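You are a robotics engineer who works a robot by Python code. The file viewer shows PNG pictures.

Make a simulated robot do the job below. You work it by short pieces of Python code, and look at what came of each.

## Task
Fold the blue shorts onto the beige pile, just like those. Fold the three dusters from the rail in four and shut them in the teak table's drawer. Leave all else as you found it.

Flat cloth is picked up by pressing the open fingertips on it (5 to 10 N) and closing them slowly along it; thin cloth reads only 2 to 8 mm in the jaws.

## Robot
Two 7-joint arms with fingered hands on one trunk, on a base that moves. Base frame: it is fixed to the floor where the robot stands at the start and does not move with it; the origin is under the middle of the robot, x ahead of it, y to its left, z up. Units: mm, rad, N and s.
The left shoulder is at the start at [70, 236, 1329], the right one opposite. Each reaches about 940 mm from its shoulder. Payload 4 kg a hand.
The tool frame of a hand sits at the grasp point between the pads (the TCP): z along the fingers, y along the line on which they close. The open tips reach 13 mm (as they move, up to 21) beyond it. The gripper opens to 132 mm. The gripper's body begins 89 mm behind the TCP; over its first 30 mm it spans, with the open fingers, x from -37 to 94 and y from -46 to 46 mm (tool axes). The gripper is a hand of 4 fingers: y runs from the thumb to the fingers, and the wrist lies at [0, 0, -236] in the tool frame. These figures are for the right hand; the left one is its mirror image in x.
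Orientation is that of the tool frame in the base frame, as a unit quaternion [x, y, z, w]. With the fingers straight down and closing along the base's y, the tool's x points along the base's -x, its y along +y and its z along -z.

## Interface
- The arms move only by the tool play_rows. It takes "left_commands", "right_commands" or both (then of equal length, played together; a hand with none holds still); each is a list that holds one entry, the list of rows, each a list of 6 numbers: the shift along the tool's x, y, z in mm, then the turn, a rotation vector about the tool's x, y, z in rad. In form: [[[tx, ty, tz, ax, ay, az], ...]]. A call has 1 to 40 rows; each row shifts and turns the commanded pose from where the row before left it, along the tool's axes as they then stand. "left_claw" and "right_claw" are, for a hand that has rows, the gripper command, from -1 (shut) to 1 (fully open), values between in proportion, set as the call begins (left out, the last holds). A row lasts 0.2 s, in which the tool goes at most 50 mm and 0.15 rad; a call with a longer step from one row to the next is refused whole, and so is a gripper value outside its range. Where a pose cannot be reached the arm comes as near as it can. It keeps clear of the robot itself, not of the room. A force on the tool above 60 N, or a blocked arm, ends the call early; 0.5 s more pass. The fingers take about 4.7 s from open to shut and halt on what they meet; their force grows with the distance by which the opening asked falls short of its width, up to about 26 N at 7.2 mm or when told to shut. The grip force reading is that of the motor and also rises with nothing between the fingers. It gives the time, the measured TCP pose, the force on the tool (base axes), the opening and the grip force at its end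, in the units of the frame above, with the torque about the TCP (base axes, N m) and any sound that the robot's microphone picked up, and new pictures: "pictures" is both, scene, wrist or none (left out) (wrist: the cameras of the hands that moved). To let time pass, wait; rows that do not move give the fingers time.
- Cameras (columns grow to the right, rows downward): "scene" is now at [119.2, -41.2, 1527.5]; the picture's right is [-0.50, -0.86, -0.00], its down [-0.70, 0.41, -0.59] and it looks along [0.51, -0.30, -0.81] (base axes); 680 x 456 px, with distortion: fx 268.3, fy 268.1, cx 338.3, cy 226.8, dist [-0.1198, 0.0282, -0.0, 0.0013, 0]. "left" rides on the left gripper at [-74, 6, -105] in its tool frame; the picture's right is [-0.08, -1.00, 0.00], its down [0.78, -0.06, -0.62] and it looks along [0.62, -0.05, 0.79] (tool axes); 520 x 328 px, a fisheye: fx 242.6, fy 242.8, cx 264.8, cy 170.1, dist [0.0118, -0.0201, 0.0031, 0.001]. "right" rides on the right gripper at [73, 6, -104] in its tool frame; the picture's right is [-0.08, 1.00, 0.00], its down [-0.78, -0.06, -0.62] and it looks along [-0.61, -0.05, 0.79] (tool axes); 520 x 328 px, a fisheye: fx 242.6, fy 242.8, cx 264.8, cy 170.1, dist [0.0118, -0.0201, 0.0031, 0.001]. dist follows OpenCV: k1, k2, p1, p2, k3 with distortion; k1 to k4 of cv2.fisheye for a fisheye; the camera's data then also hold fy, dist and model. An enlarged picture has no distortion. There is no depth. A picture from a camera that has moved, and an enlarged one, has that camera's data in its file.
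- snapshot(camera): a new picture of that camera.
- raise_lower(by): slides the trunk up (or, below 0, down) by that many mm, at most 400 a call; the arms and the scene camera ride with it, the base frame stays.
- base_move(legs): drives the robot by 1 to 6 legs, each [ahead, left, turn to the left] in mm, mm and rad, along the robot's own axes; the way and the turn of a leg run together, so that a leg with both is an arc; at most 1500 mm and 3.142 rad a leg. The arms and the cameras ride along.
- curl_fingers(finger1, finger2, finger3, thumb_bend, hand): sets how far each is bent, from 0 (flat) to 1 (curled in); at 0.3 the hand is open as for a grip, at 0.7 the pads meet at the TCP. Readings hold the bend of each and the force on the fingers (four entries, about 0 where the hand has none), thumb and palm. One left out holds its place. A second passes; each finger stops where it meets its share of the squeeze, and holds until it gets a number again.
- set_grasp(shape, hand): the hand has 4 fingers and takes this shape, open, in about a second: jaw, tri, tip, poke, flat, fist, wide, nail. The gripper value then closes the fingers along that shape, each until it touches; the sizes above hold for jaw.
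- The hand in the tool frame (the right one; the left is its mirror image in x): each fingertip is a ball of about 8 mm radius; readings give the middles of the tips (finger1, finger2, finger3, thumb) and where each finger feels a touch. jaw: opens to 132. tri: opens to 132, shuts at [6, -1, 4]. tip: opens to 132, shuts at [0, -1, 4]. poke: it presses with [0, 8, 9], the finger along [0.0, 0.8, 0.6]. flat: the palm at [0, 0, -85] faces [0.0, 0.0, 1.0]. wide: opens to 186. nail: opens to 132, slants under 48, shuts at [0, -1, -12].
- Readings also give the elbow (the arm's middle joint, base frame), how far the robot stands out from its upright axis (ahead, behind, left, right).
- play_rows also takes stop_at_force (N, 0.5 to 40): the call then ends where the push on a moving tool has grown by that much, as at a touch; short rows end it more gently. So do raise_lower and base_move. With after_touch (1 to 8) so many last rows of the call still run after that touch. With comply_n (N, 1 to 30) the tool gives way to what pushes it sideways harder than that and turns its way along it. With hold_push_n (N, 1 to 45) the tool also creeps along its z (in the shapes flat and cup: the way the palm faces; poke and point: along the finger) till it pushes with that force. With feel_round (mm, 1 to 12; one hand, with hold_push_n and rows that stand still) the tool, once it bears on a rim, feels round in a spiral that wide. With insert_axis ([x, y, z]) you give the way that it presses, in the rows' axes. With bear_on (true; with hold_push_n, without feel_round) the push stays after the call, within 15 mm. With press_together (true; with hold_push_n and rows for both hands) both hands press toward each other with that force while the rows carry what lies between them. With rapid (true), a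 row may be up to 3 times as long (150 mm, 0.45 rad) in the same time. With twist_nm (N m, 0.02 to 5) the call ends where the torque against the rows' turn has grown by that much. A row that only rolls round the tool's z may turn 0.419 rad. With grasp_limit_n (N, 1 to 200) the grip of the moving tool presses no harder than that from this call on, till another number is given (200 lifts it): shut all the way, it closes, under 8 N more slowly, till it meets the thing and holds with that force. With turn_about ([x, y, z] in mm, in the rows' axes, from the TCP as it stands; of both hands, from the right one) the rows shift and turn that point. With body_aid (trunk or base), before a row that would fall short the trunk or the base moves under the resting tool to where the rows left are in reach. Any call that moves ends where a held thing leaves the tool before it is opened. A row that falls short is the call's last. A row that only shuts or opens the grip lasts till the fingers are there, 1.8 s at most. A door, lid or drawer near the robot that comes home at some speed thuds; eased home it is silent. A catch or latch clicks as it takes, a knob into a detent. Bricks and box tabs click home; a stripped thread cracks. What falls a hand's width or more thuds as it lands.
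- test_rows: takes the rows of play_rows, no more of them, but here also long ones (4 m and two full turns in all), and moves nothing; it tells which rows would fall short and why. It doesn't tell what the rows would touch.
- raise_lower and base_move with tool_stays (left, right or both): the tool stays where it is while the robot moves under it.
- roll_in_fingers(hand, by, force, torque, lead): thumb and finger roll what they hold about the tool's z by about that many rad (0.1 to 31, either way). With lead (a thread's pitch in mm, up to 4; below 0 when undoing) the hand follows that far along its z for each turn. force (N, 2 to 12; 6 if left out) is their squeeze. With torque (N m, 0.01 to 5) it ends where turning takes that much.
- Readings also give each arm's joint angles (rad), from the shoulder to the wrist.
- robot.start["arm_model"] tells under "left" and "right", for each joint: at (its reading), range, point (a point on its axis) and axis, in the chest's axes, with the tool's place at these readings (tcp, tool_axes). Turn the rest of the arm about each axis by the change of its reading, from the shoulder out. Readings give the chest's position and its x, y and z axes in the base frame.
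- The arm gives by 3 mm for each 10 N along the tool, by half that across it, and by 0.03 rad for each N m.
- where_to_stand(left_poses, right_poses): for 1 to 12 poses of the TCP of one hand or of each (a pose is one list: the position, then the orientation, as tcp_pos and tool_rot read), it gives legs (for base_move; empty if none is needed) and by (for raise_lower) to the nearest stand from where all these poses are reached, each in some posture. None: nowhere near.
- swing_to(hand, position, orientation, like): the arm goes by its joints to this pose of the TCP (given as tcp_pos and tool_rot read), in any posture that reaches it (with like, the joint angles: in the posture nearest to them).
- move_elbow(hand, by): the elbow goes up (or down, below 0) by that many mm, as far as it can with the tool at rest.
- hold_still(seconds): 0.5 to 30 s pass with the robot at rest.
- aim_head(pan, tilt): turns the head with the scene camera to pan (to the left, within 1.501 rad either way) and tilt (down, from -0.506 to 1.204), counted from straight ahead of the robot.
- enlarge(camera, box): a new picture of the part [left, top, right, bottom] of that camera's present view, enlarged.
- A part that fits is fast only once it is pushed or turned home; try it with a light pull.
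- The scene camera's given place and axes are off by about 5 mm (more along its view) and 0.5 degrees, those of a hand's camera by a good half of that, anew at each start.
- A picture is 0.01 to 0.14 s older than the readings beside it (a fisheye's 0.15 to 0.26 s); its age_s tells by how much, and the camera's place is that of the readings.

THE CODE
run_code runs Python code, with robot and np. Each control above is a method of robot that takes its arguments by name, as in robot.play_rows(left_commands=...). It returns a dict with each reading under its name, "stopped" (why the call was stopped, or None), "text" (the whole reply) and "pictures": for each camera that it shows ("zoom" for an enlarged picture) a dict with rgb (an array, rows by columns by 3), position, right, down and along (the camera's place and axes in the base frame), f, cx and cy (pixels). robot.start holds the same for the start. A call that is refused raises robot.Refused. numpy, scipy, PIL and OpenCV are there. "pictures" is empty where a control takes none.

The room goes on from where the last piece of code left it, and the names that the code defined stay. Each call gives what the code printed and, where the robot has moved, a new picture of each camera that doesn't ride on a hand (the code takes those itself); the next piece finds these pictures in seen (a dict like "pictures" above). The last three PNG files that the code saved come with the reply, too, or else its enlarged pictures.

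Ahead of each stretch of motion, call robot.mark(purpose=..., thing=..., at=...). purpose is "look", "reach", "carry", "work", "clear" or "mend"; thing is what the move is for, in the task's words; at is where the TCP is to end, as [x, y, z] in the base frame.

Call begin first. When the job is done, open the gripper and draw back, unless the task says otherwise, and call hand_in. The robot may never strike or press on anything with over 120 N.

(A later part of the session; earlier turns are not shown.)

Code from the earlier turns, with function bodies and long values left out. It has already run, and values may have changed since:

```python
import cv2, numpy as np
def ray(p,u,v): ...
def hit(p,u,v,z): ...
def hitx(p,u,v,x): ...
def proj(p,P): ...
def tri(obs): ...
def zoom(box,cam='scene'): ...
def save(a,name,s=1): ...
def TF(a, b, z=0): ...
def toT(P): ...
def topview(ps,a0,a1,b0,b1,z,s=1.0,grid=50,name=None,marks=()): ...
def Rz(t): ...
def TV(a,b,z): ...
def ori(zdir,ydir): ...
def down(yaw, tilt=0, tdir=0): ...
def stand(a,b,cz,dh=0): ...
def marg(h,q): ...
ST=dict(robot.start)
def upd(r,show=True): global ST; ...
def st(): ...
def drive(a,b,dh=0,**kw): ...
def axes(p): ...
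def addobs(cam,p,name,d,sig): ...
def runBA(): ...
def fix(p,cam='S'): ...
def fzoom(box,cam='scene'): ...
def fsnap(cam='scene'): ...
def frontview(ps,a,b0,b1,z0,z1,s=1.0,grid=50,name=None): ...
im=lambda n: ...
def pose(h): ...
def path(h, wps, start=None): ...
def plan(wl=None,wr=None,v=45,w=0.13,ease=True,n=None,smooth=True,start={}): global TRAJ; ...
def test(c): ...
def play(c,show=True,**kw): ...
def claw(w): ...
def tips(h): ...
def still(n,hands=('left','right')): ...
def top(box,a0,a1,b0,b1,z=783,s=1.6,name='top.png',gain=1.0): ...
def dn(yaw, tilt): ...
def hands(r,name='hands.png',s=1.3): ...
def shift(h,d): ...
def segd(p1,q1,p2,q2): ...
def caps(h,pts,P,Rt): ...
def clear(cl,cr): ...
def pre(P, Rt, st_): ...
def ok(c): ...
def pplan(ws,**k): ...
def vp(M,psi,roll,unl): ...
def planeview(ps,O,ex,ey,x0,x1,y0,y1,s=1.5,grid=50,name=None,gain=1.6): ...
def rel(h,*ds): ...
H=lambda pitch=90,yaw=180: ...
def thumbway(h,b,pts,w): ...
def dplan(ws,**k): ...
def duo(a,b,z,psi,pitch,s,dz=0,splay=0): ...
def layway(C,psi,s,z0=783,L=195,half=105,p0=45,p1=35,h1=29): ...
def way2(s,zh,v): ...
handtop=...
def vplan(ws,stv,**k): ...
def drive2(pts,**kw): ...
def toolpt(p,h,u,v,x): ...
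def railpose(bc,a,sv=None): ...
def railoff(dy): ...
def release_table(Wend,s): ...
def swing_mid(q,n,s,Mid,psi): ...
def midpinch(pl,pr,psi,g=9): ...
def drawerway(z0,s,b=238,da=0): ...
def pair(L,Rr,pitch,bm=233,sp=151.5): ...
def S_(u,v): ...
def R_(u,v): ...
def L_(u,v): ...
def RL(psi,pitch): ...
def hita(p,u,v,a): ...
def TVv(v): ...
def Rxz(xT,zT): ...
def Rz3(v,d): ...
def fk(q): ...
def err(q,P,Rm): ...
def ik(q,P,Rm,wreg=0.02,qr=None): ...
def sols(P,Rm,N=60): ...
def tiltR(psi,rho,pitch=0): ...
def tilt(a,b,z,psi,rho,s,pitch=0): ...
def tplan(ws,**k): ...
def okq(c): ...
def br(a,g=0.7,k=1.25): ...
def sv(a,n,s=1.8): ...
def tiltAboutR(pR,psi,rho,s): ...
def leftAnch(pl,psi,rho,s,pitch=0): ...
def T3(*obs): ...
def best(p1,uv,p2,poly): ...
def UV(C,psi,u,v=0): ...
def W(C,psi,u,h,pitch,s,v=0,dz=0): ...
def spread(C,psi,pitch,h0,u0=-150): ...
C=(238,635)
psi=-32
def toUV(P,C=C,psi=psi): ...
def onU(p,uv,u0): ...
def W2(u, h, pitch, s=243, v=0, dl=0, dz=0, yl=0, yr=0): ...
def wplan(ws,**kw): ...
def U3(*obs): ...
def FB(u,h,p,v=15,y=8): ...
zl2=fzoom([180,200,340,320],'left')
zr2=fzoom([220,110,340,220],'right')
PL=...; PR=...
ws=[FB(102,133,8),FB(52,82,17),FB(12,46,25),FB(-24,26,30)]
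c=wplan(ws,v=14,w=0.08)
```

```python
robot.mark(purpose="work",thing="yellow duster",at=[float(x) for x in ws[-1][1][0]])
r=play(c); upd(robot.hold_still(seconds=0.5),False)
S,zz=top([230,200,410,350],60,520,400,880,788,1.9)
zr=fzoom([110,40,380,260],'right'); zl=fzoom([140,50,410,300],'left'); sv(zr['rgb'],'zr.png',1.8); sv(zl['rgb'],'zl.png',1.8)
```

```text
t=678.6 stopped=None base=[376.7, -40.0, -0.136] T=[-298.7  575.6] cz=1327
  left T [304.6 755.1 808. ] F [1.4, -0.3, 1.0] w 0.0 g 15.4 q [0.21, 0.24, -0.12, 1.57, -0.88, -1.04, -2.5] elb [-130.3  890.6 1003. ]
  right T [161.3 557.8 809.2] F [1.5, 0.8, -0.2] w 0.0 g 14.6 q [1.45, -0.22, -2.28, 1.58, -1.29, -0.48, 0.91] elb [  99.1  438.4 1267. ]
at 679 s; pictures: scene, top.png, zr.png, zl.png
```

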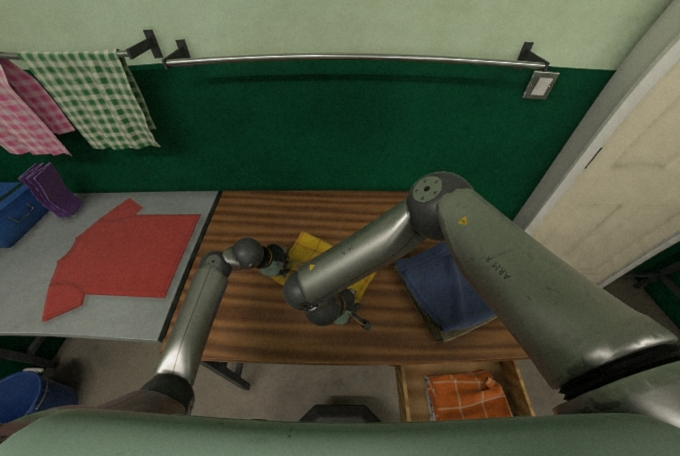

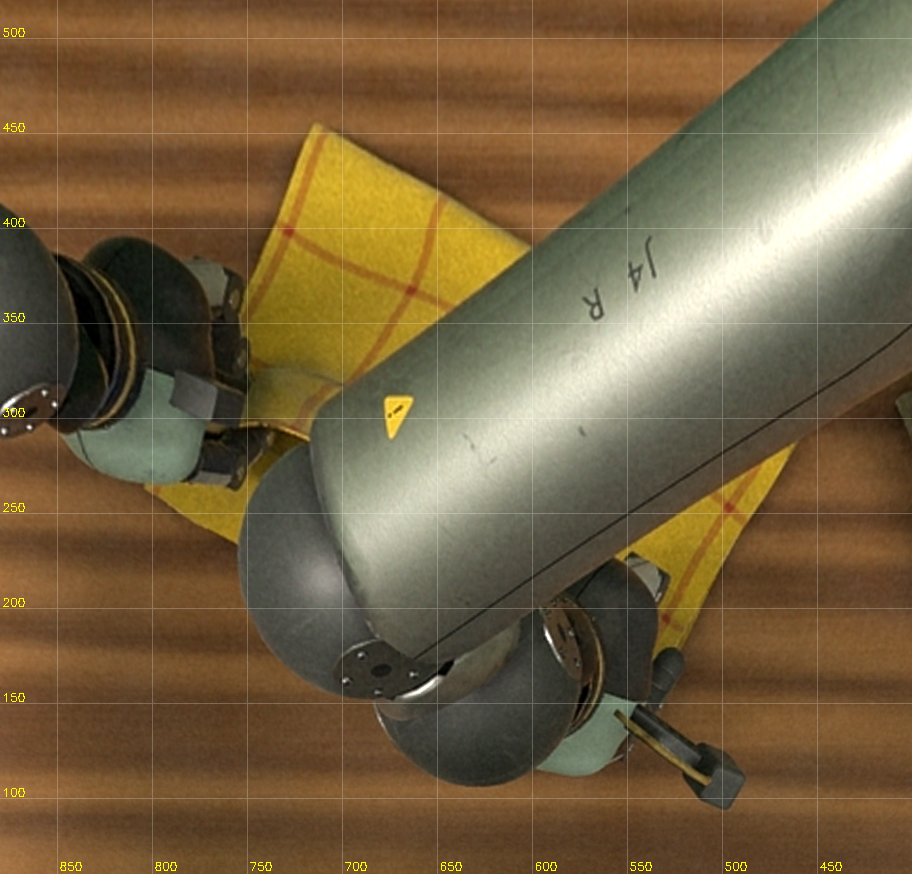

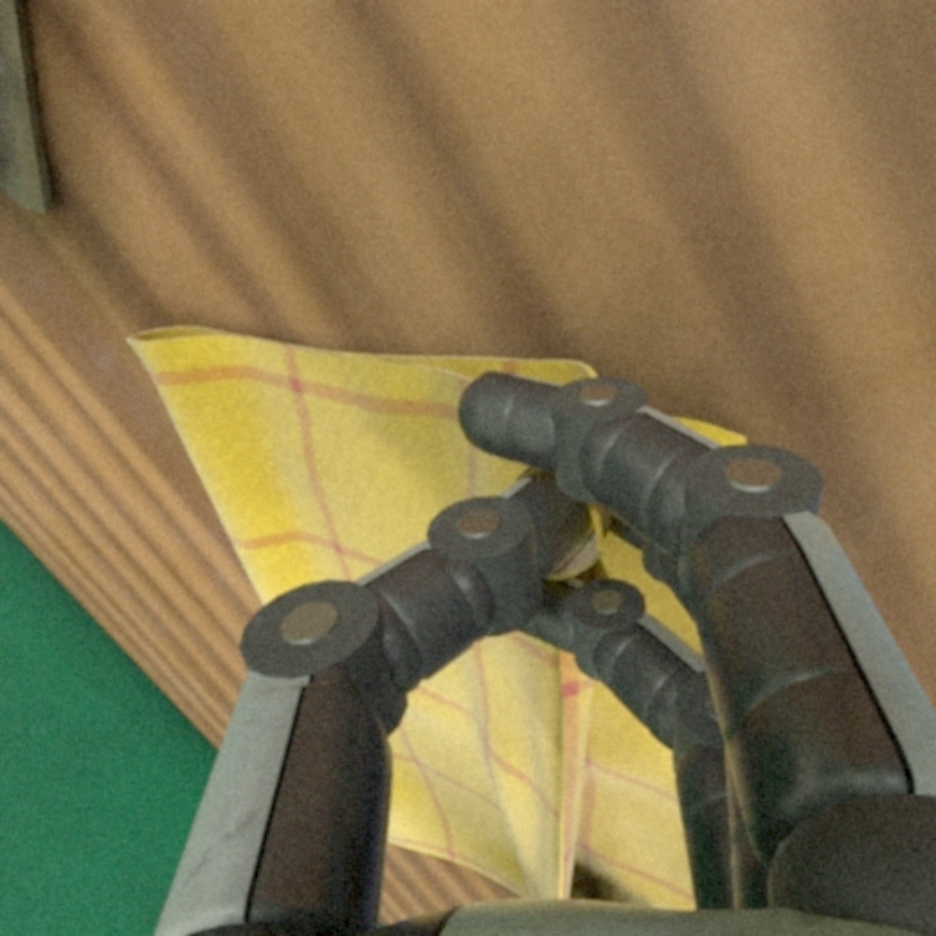

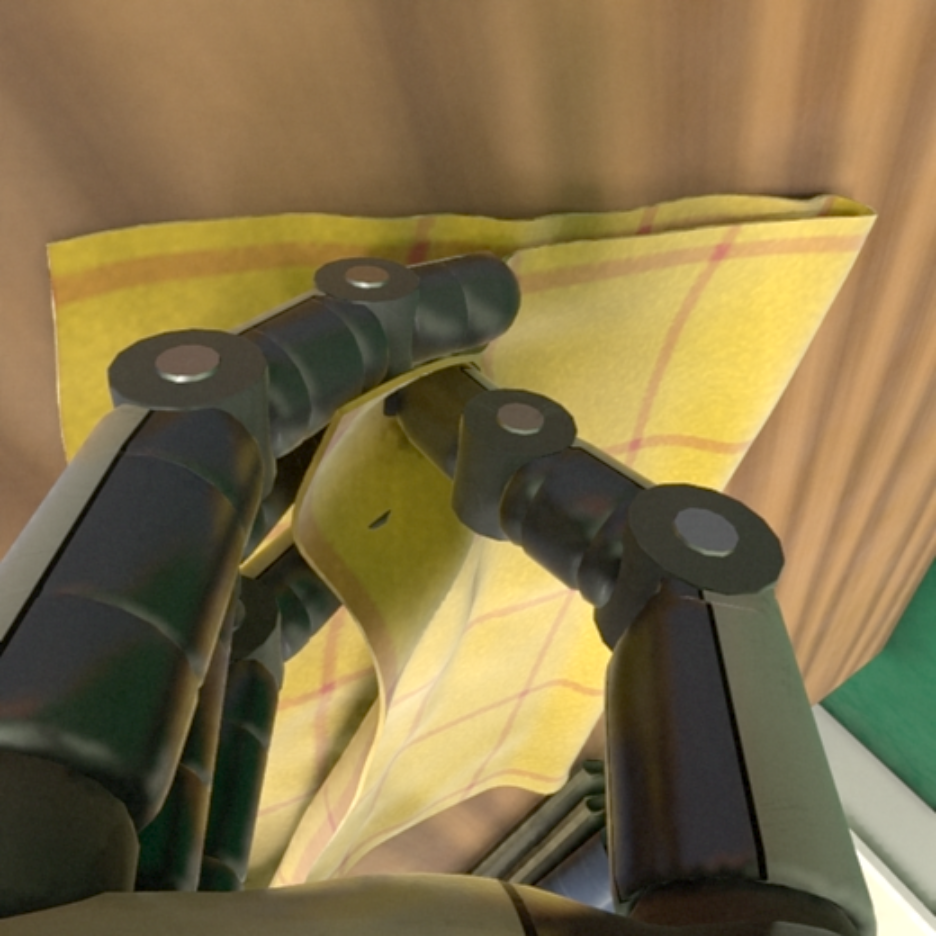

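```python
robot.mark(purpose="clear",thing="yellow duster",at=[float(x) for x in FB(-70,110,10)[1][0]])
def FR(u,h,p,dl,s=243,v=13,y=8): return W2(u,h,p,s,v=v,dl=dl,dz=0,yl=y)
c1=wplan([FR(-23,30,26,17)],n=5,ease=False)
c2=wplan([FR(-23,30,26,17),FR(-48,33,22,8,246),FR(-62,60,16,4,256),FR(-70,130,8,0,300)],v=14,w=0.08)
if ok(c1) and ok(c2):
    play(c1,left_claw=claw(34),right_claw=claw(34),grasp_limit_n=200,show=False)
    c2=wplan([FR(-48,33,22,8,246),FR(-62,60,16,4,256),FR(-70,130,8,0,300)],v=14,w=0.08)
    r=play(c2)
    S,zz=top([230,200,410,350],60,520,400,880,788,1.9)
    PL=fsnap('left'); PR=fsnap('right'); handtop(PL,PR,80,480,420,860,788,1.7)
```

```text
5 rows: every row is in reach
13 rows: every row is in reach
t=686.1 stopped=None base=[376.7, -40.0, -0.136] T=[-298.7  575.6] cz=1328
  left T [265.8 810.1 913.6] F [1.8, 0.2, 0.4] w 32.4 g 0.0 q [1.46, 0.77, -1.73, 1.66, -1.22, -0.17, -1.12] elb [  38.9 1029.7 1292.9]
  right T [105.9 555.1 913.4] F [0.8, 0.1, -0.4] w 33.0 g 0.0 q [1.66, 0.11, -2.02, 1.96, -1.24, -0.17, 0.81] elb [ 117.9  329.  1347.8]
at 686 s; pictures: scene, top.png, tv.png
```

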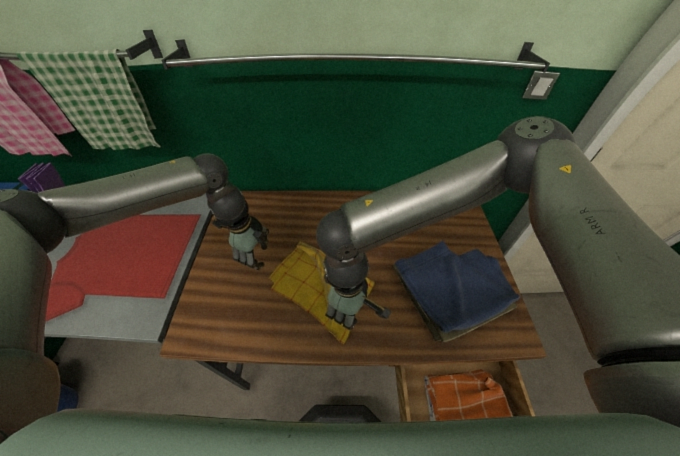

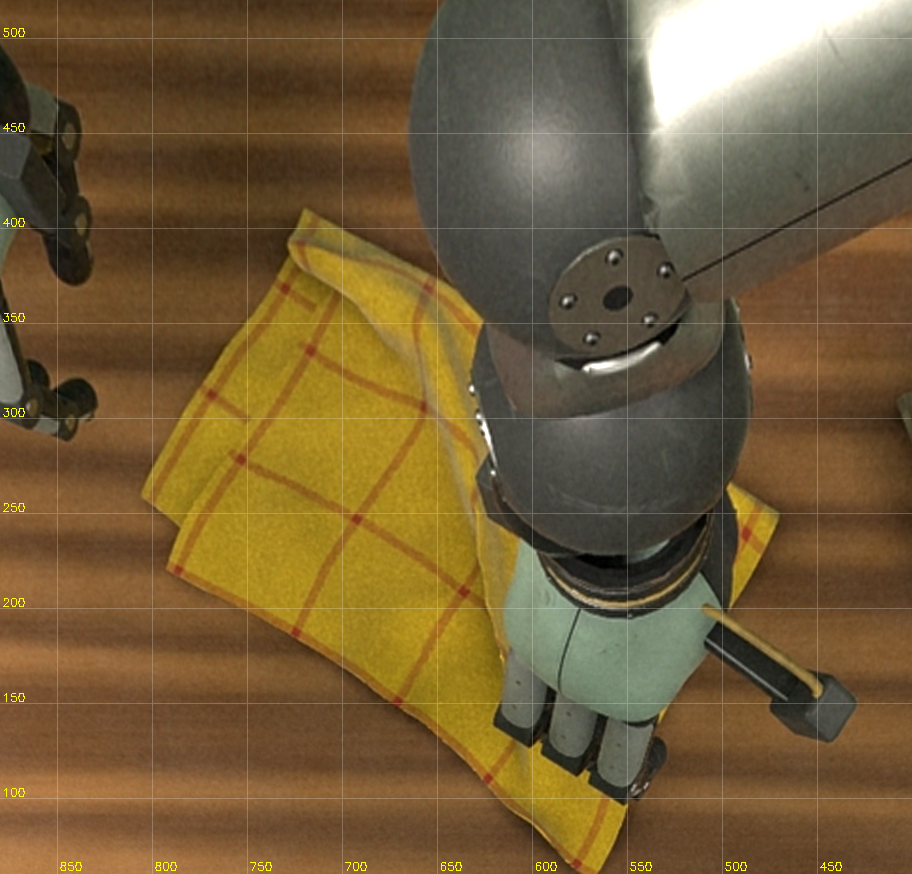

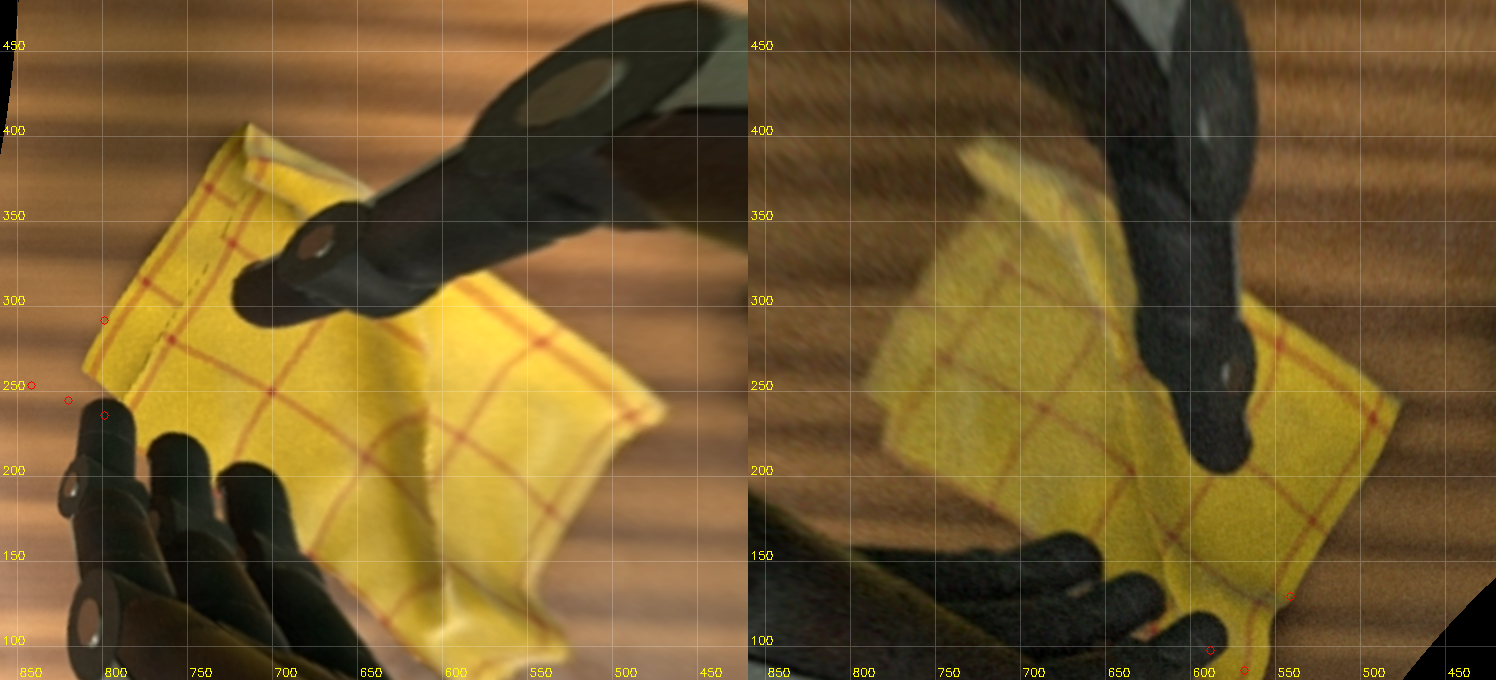

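```python
zs=fzoom([255,230,395,355]); zr=fzoom([130,30,420,260],'right'); zl=fzoom([170,60,400,300],'left')
sv(zs['rgb'],'zs.png',1.6); sv(zr['rgb'],'zr.png',1.8); sv(zl['rgb'],'zl.png',1.8)
```

```text
at 686 s; pictures: zs.png, zr.png, zl.png
```

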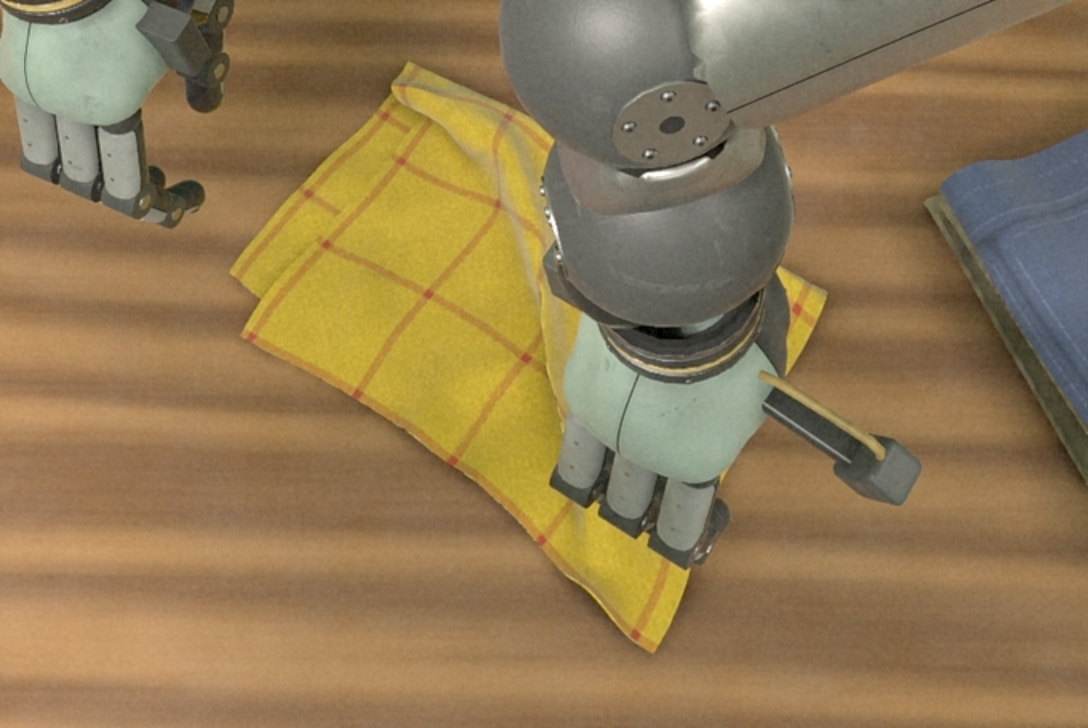

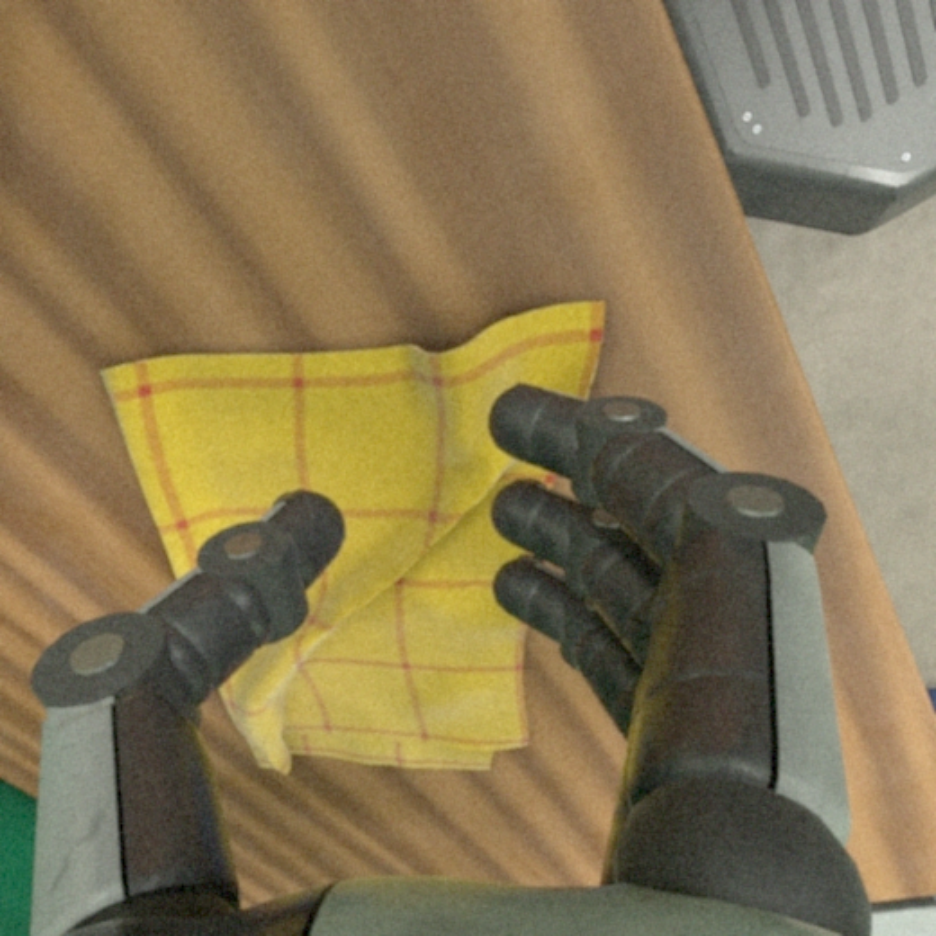

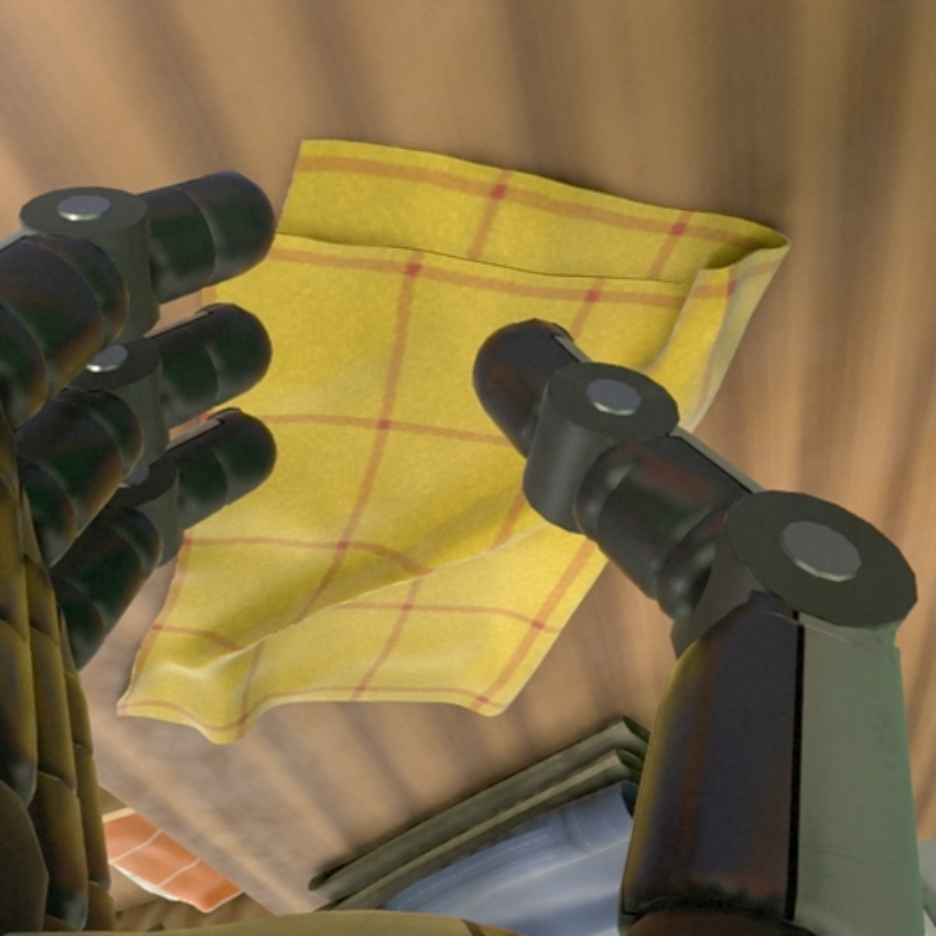

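```python
def byTip(u,v,h,pitch,tip,yaw=0):
    Rm=RL(psi+yaw,pitch); P=TF(*UV(C,psi,u,v),783+h); return (P-Rm@np.array(tip),Rm)
print(ST['left_fingertips'],ST['right_fingertips'])
tipF=[0,29,8]
wl=[byTip(-86,98,60,10,tipF),byTip(-86,94,22,10,tipF)]; wr=[byTip(-100,-125,60,10,tipF),byTip(-102,-123,22,10,tipF)]
c=plan(wl,wr,v=22,w=0.08)
if ok(c):
    robot.mark(purpose="mend",thing="yellow duster",at=[float(x) for x in wl[-1][0]])
    r=play(c,left_claw=claw(44),right_claw=claw(44),pictures='wrist')
    PL=fsnap('left'); PR=fsnap('right'); handtop(PL,PR,20,320,500,860,785,2.0)
    zr=fzoom([170,40,400,260],'right'); zl=fzoom([140,40,370,260],'left'); sv(zr['rgb'],'zr.png',1.6); sv(zl['rgb'],'zl.png',1.6)
    for h in('left','right'): print(h,[toUV(TF(*t)).round() for t in tips(h)],ST[h+'_fingertips'])
```

```text
[[-23.3, 25.3, 6.3], [0.1, 24.7, 6.2], [22.6, 24.1, 5.2], [0.1, -27.6, 3.9]] [[23.7, 24.0, 5.5], [-0.2, 25.0, 4.9], [-23.5, 25.2, 4.8], [0.2, -26.9, 3.6]]
8 rows: every row is in reach
t=688.2 stopped=None base=[376.7, -40.0, -0.136] T=[-298.7  575.6] cz=1326
  left T [237.4 745.6 817.5] F [1.7, 0.1, 0.6] w 42.3 g 0.1 q [1.3, 0.64, -1.8, 1.62, -1.01, -0.3, -1.22] elb [  51.9  995.3 1239. ]
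  right T [109.4 571.3 817.4] F [1.0, 0.2, -0.3] w 42.6 g 0.0 q [1.49, -0.0, -2.16, 1.75, -1.12, -0.31, 0.74] elb [ 115.1  368.  1283. ]
left [array([-87., 116.,  24.]), array([-88.,  93.,  23.]), array([-87.,  70.,  24.]), array([-27.,  94.,  36.])] [[-22.8, 29.0, 5.7], [0.2, 29.9, 6.1], [23.5, 29.6, 6.0], [-0.6, -32.3, 4.3]]
right [array([-104., -146.,   23.]), array([-104., -122.,   23.]), array([-104.,  -99.,   25.]), array([ -44., -123.,   36.])] [[23.5, 29.9, 6.1], [-0.4, 29.8, 6.4], [-23.1, 29.5, 4.6], [0.7, -31.5, 4.2]]
at 688 s; pictures: scene, tv.png, zr.png, zl.png
```

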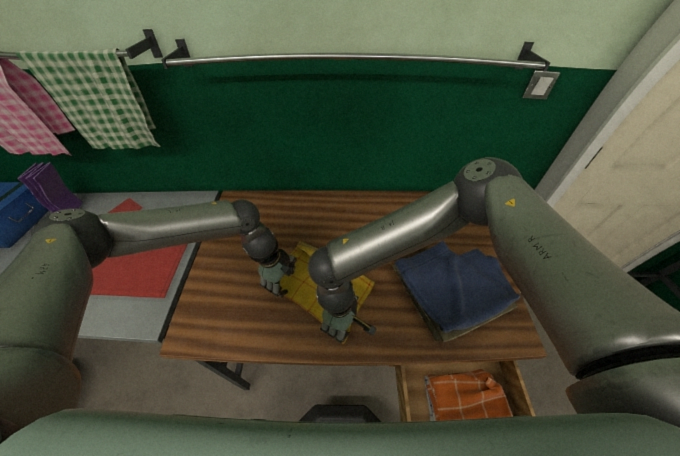

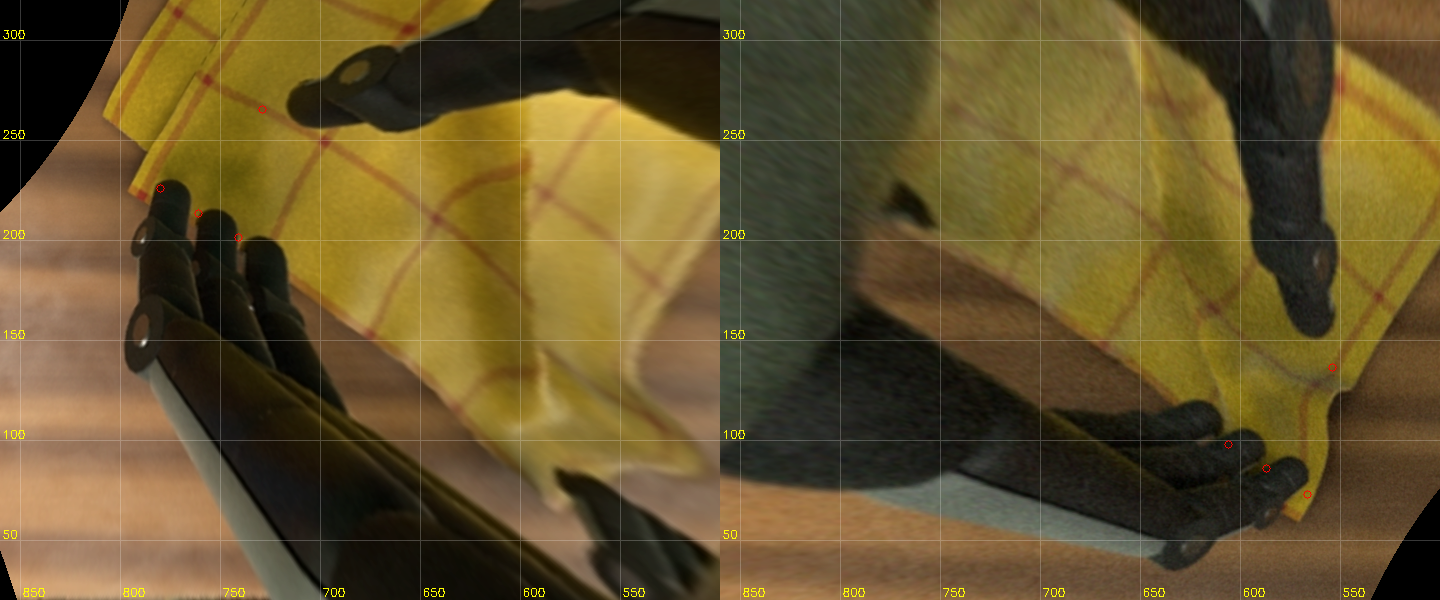

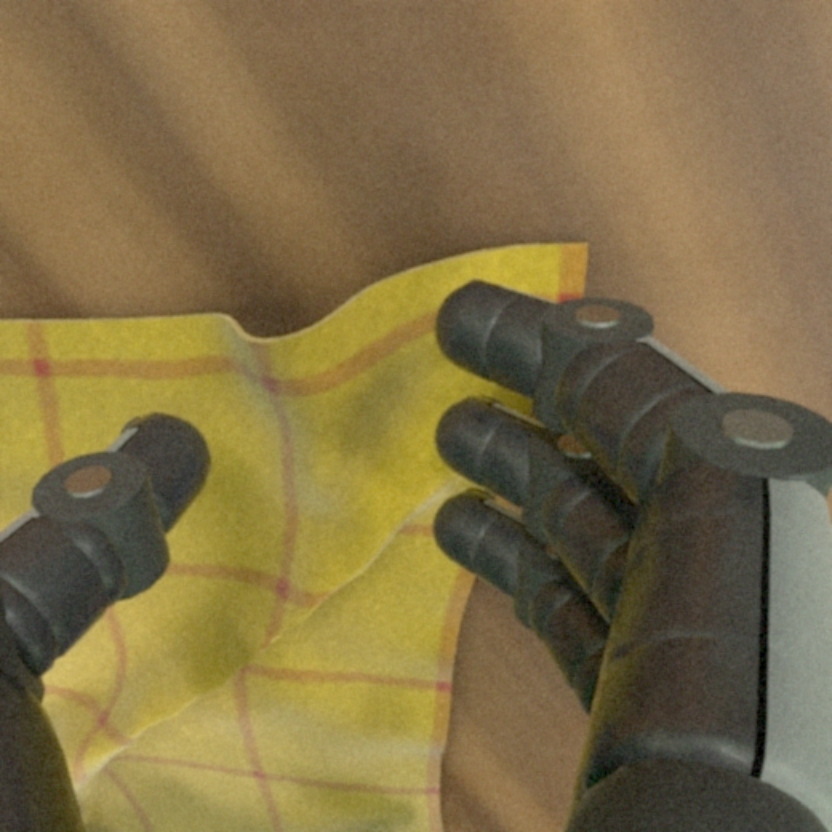

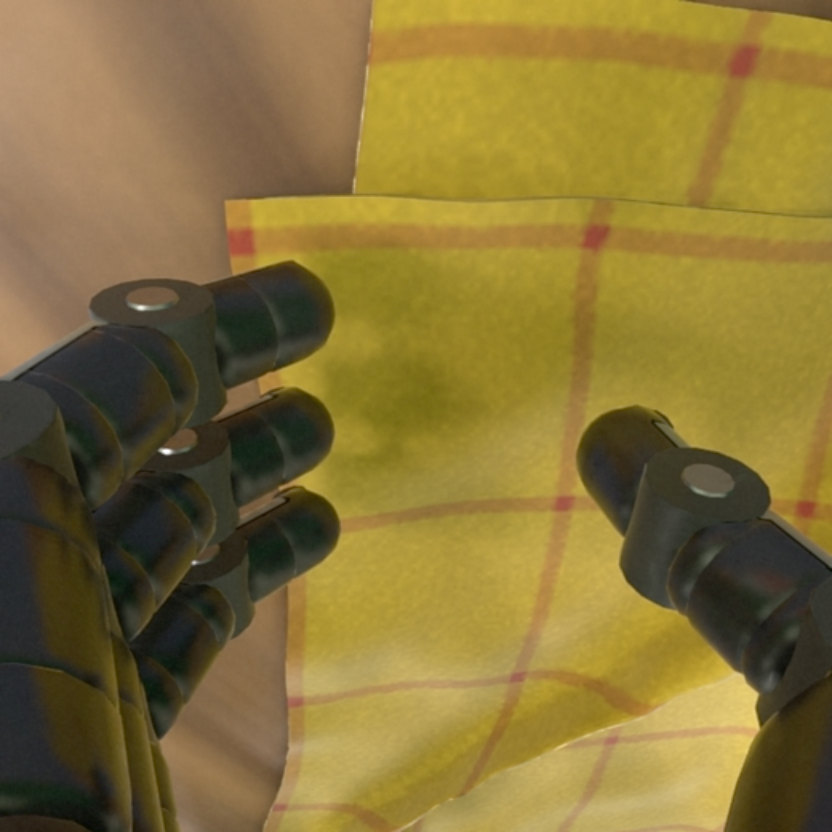

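```python
def dUV(du,dv,dz=0):
    p=np.radians(psi); return TV(du*np.cos(p)-dv*np.sin(p),du*np.sin(p)+dv*np.cos(p),dz)
c=plan(rel('left',dUV(3,0,-12)),rel('right',dUV(1,0,-12)),n=3,ease=False)
play(c,show=False)
r=play(still(4),hold_push_n=4)
for h in('left','right'): print(h,[toUV(TF(*t)).round() for t in tips(h)],ST[h+'_finger forces'])
c=plan(rel('left',dUV(-52,8)),rel('right',dUV(-30,-4)),v=8)
if ok(c):
    r=play(c,hold_push_n=4,pictures='wrist')
    PL=fsnap('left'); PR=fsnap('right'); handtop(PL,PR,0,320,500,880,785,1.9)
    zr=fzoom([130,40,400,260],'right'); zl=fzoom([160,40,430,260],'left'); sv(zr['rgb'],'zr.png',1.6); sv(zl['rgb'],'zl.png',1.6)
    for h in('left','right'): print(h,[toUV(TF(*t)).round() for t in tips(h)],ST[h+'_finger forces'])
```

```text
t=690.6 stopped=None base=[376.7, -40.0, -0.136] T=[-298.7  575.6] cz=1327
  left T [239.7 744.5 801.7] F [1.8, 0.7, 3.4] w 42.3 g 0.1 q [1.27, 0.62, -1.81, 1.57, -0.98, -0.31, -1.25] elb [  53.8  988.6 1230.9]
  right T [110.7 569.9 800.4] F [1.0, 0.3, 0.8] w 42.6 g 0.0 q [1.46, -0.01, -2.18, 1.71, -1.09, -0.32, 0.71] elb [ 113.1  368.8 1270.9]
left [array([-84., 116.,   9.]), array([-85.,  93.,   9.]), array([-84.,  71.,   8.]), array([-24.,  94.,  20.])] [0.1, 0.1, 0.1, 0.0, 0.0, 0.0]
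right [array([-102., -146.,    7.]), array([-102., -123.,    8.]), array([-102., -100.,    8.]), array([ -42., -123.,   19.])] [0.0, 0.1, 0.0, 0.0, 0.1, 0.1]
9 rows: every row is in reach
t=692.9 stopped=None base=[376.7, -40.0, -0.136] T=[-298.7  575.6] cz=1327
  left T [202.  776.9 800.8] F [3.6, -1.5, 8.6] w 43.8 g 0.1 q [1.25, 0.75, -1.83, 1.72, -0.96, -0.36, -1.26] elb [  27.1 1027.  1233.9]
  right T [ 85.2 582.2 800.4] F [2.9, -1.8, 9.8] w 42.0 g 0.0 q [1.44, -0.04, -2.17, 1.74, -1.13, -0.35, 0.78] elb [ 109.9  382.5 1264.1]
left [array([-135.,  124.,    8.]), array([-134.,  101.,    8.]), array([-134.,   78.,    8.]), array([-73., 102.,  19.])] [0.0, 0.0, 0.0, 0.0, 0.0, 0.0]
right [array([-129., -148.,    7.]), array([-129., -126.,    6.]), array([-130., -103.,    7.]), array([ -70., -126.,   19.])] [0.0, 0.0, 0.0, 0.1, 0.0, 0.1]
at 693 s; pictures: scene, tv.png, zr.png, zl.png
```

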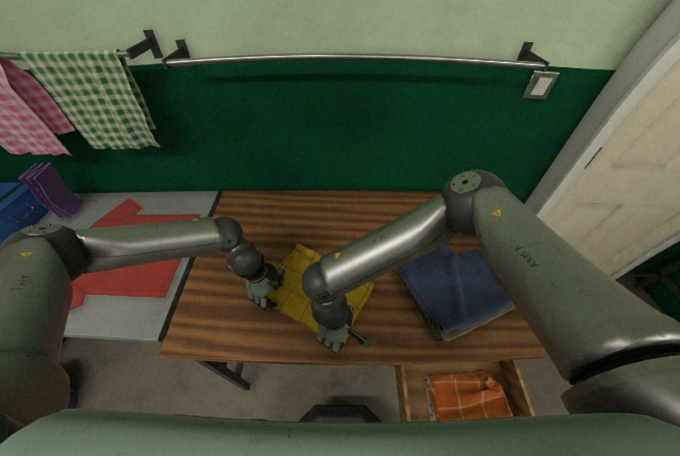

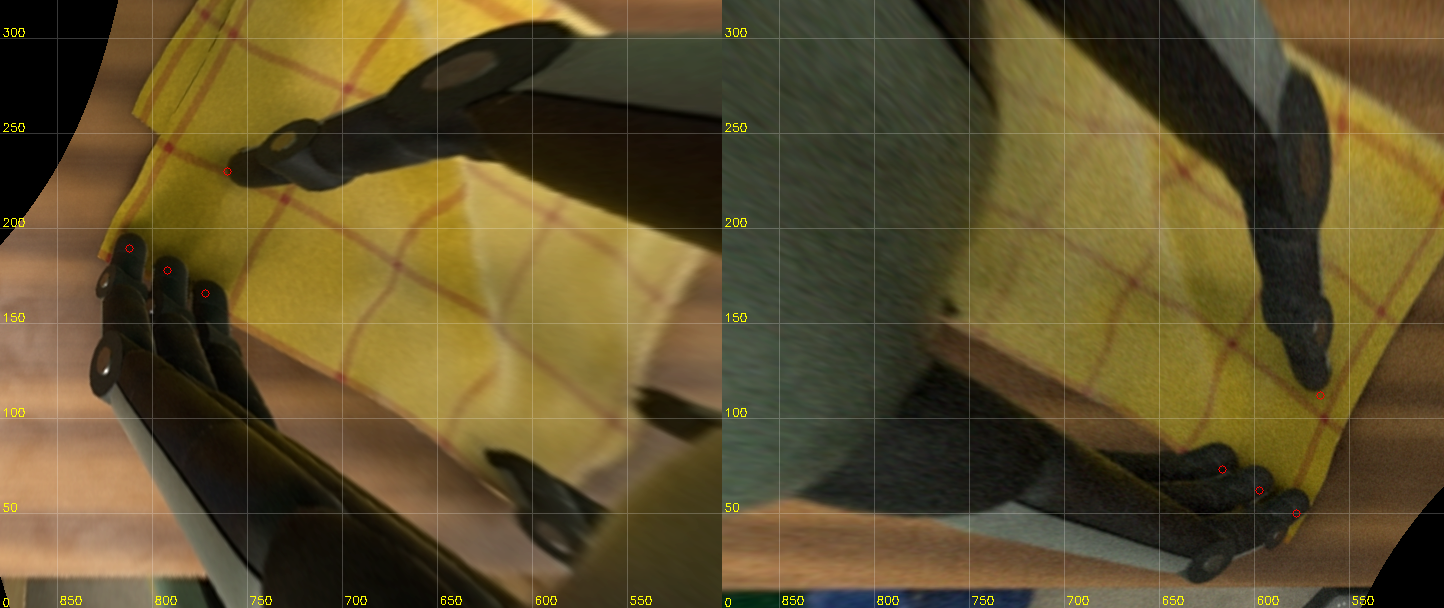

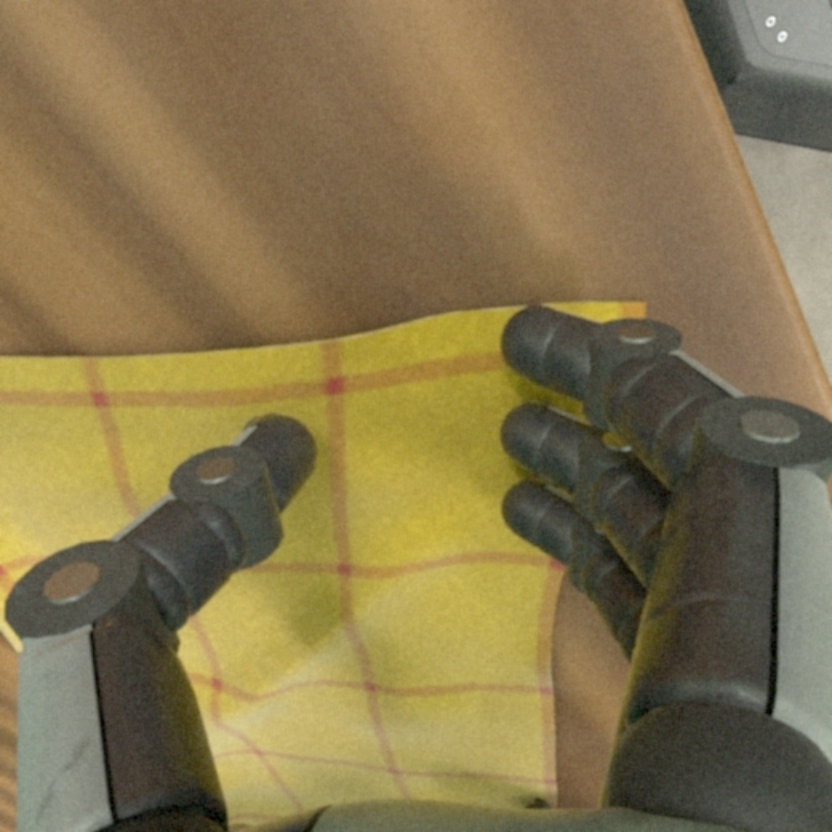

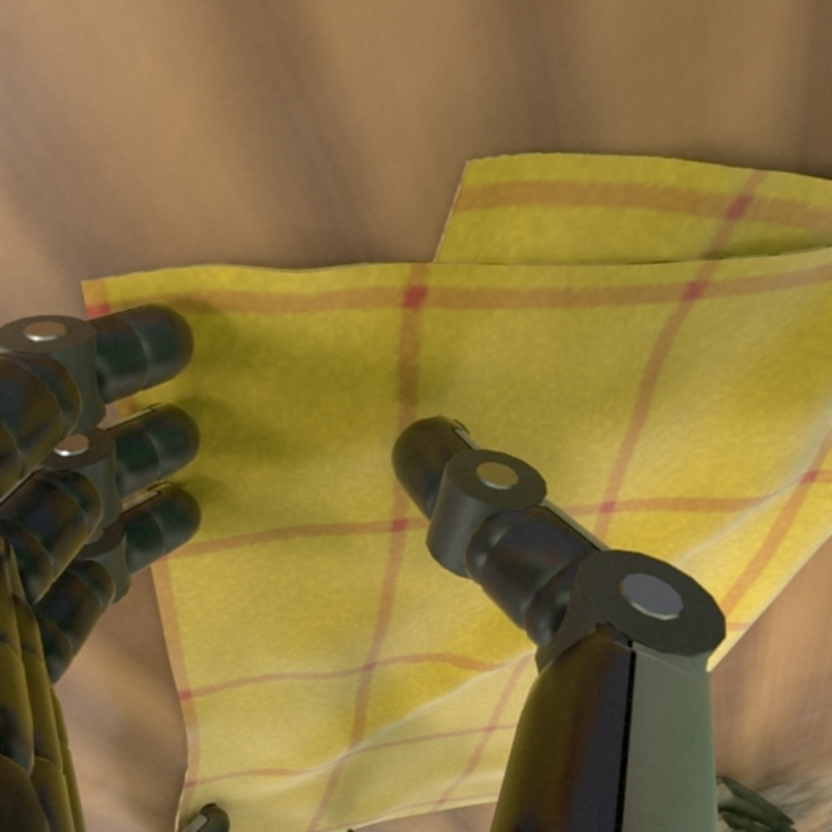

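```python
c=plan(rel('left',dUV(-17,2)),rel('right',dUV(-8,0)),n=3,ease=False)
r=play(c,hold_push_n=4,show=False)
w={}
for h in('left','right'):
    p,Rm=pose(h); tp=np.array(ST[h+'_fingertips'][1]); P=p+Rm@tp; Rn=RL(psi,-1.5); w[h]=[(P-Rn@tp+np.array([0,0,0.5]),Rn)]
c=plan(w['left'],w['right'],n=4,ease=False)
if ok(c):
    r=play(c,hold_push_n=6)
    for h in('left','right'): print(h,[toUV(TF(*t)).round() for t in tips(h)],ST[h+'_finger forces'])
    PL=fsnap('left'); PR=fsnap('right'); handtop(PL,PR,0,320,500,880,785,1.9)
```

```text
4 rows: every row is in reach
t=695.4 stopped=None base=[376.7, -39.9, -0.136] T=[-298.7  575.7] cz=1327
  left T [188.9 787.8 797. ] F [2.2, -0.2, 4.2] w 44.1 g 0.0 q [1.28, 0.64, -1.83, 1.59, -1.15, -0.23, -1.2] elb [  50.8  995.4 1234. ]
  right T [ 78.7 585.8 796.4] F [1.1, 0.2, 4.1] w 43.2 g 0.0 q [1.42, 0.06, -2.13, 1.71, -1.02, -0.21, 0.61] elb [ 112.6  344.4 1258.9]
left [array([-154.,  127.,    9.]), array([-153.,  104.,    9.]), array([-154.,   81.,    9.]), array([-91., 103.,   9.])] [0.1, 0.0, 0.0, 0.1, 0.0, 0.0]
right [array([-141., -150.,    8.]), array([-141., -127.,    7.]), array([-141., -104.,    8.]), array([ -78., -126.,    9.])] [0.0, 0.0, 0.1, 0.1, 0.1, 0.1]
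at 695 s; pictures: scene, tv.png
```

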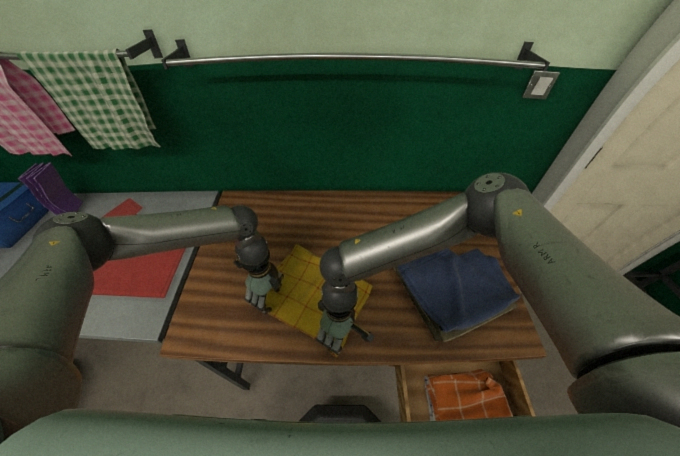

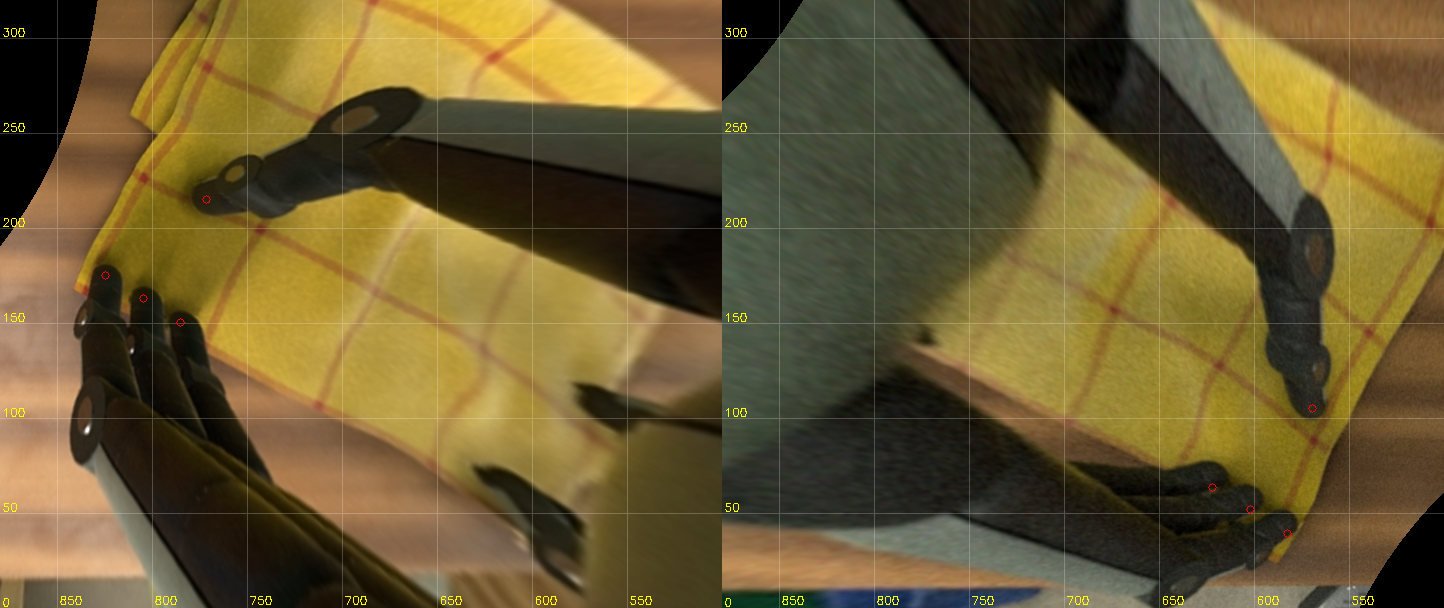

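```python
r=play(still(12),left_claw=-1,right_claw=-1,hold_push_n=7,grasp_limit_n=14)
zr=fzoom([150,40,400,260],'right'); zl=fzoom([150,40,400,260],'left'); sv(zr['rgb'],'zr.png',1.6); sv(zl['rgb'],'zl.png',1.6)
for h in('left','right'): print(h,toUV(pose(h)[0]).round(1),ST[h+'_fingertips'])
```

```text
t=700.2 stopped=None base=[376.7, -40.0, -0.136] T=[-298.7  575.6] cz=1326
  left T [188.2 787.7 797.4] F [1.5, -0.4, 6.2] w 0.0 g 14.4 q [1.28, 0.64, -1.83, 1.58, -1.16, -0.23, -1.2] elb [  51.   994.2 1233.9]
  right T [ 78.6 586.2 795.3] F [1.0, 0.1, 7.0] w 0.0 g 14.7 q [1.42, 0.07, -2.13, 1.71, -1.01, -0.21, 0.61] elb [ 111.7  342.3 1258.1]
left [-123.1  103.1   14.4] [[-23.2, -1.4, 3.4], [-0.2, 6.1, 6.1], [22.9, -3.7, 3.2], [-0.2, -12.4, 2.3]]
right [-109.3 -125.8   12.3] [[22.9, -4.9, 2.0], [-0.6, 4.4, 5.9], [-23.2, -1.9, 2.8], [-1.2, -11.6, 2.8]]
at 700 s; pictures: scene, zr.png, zl.png
```

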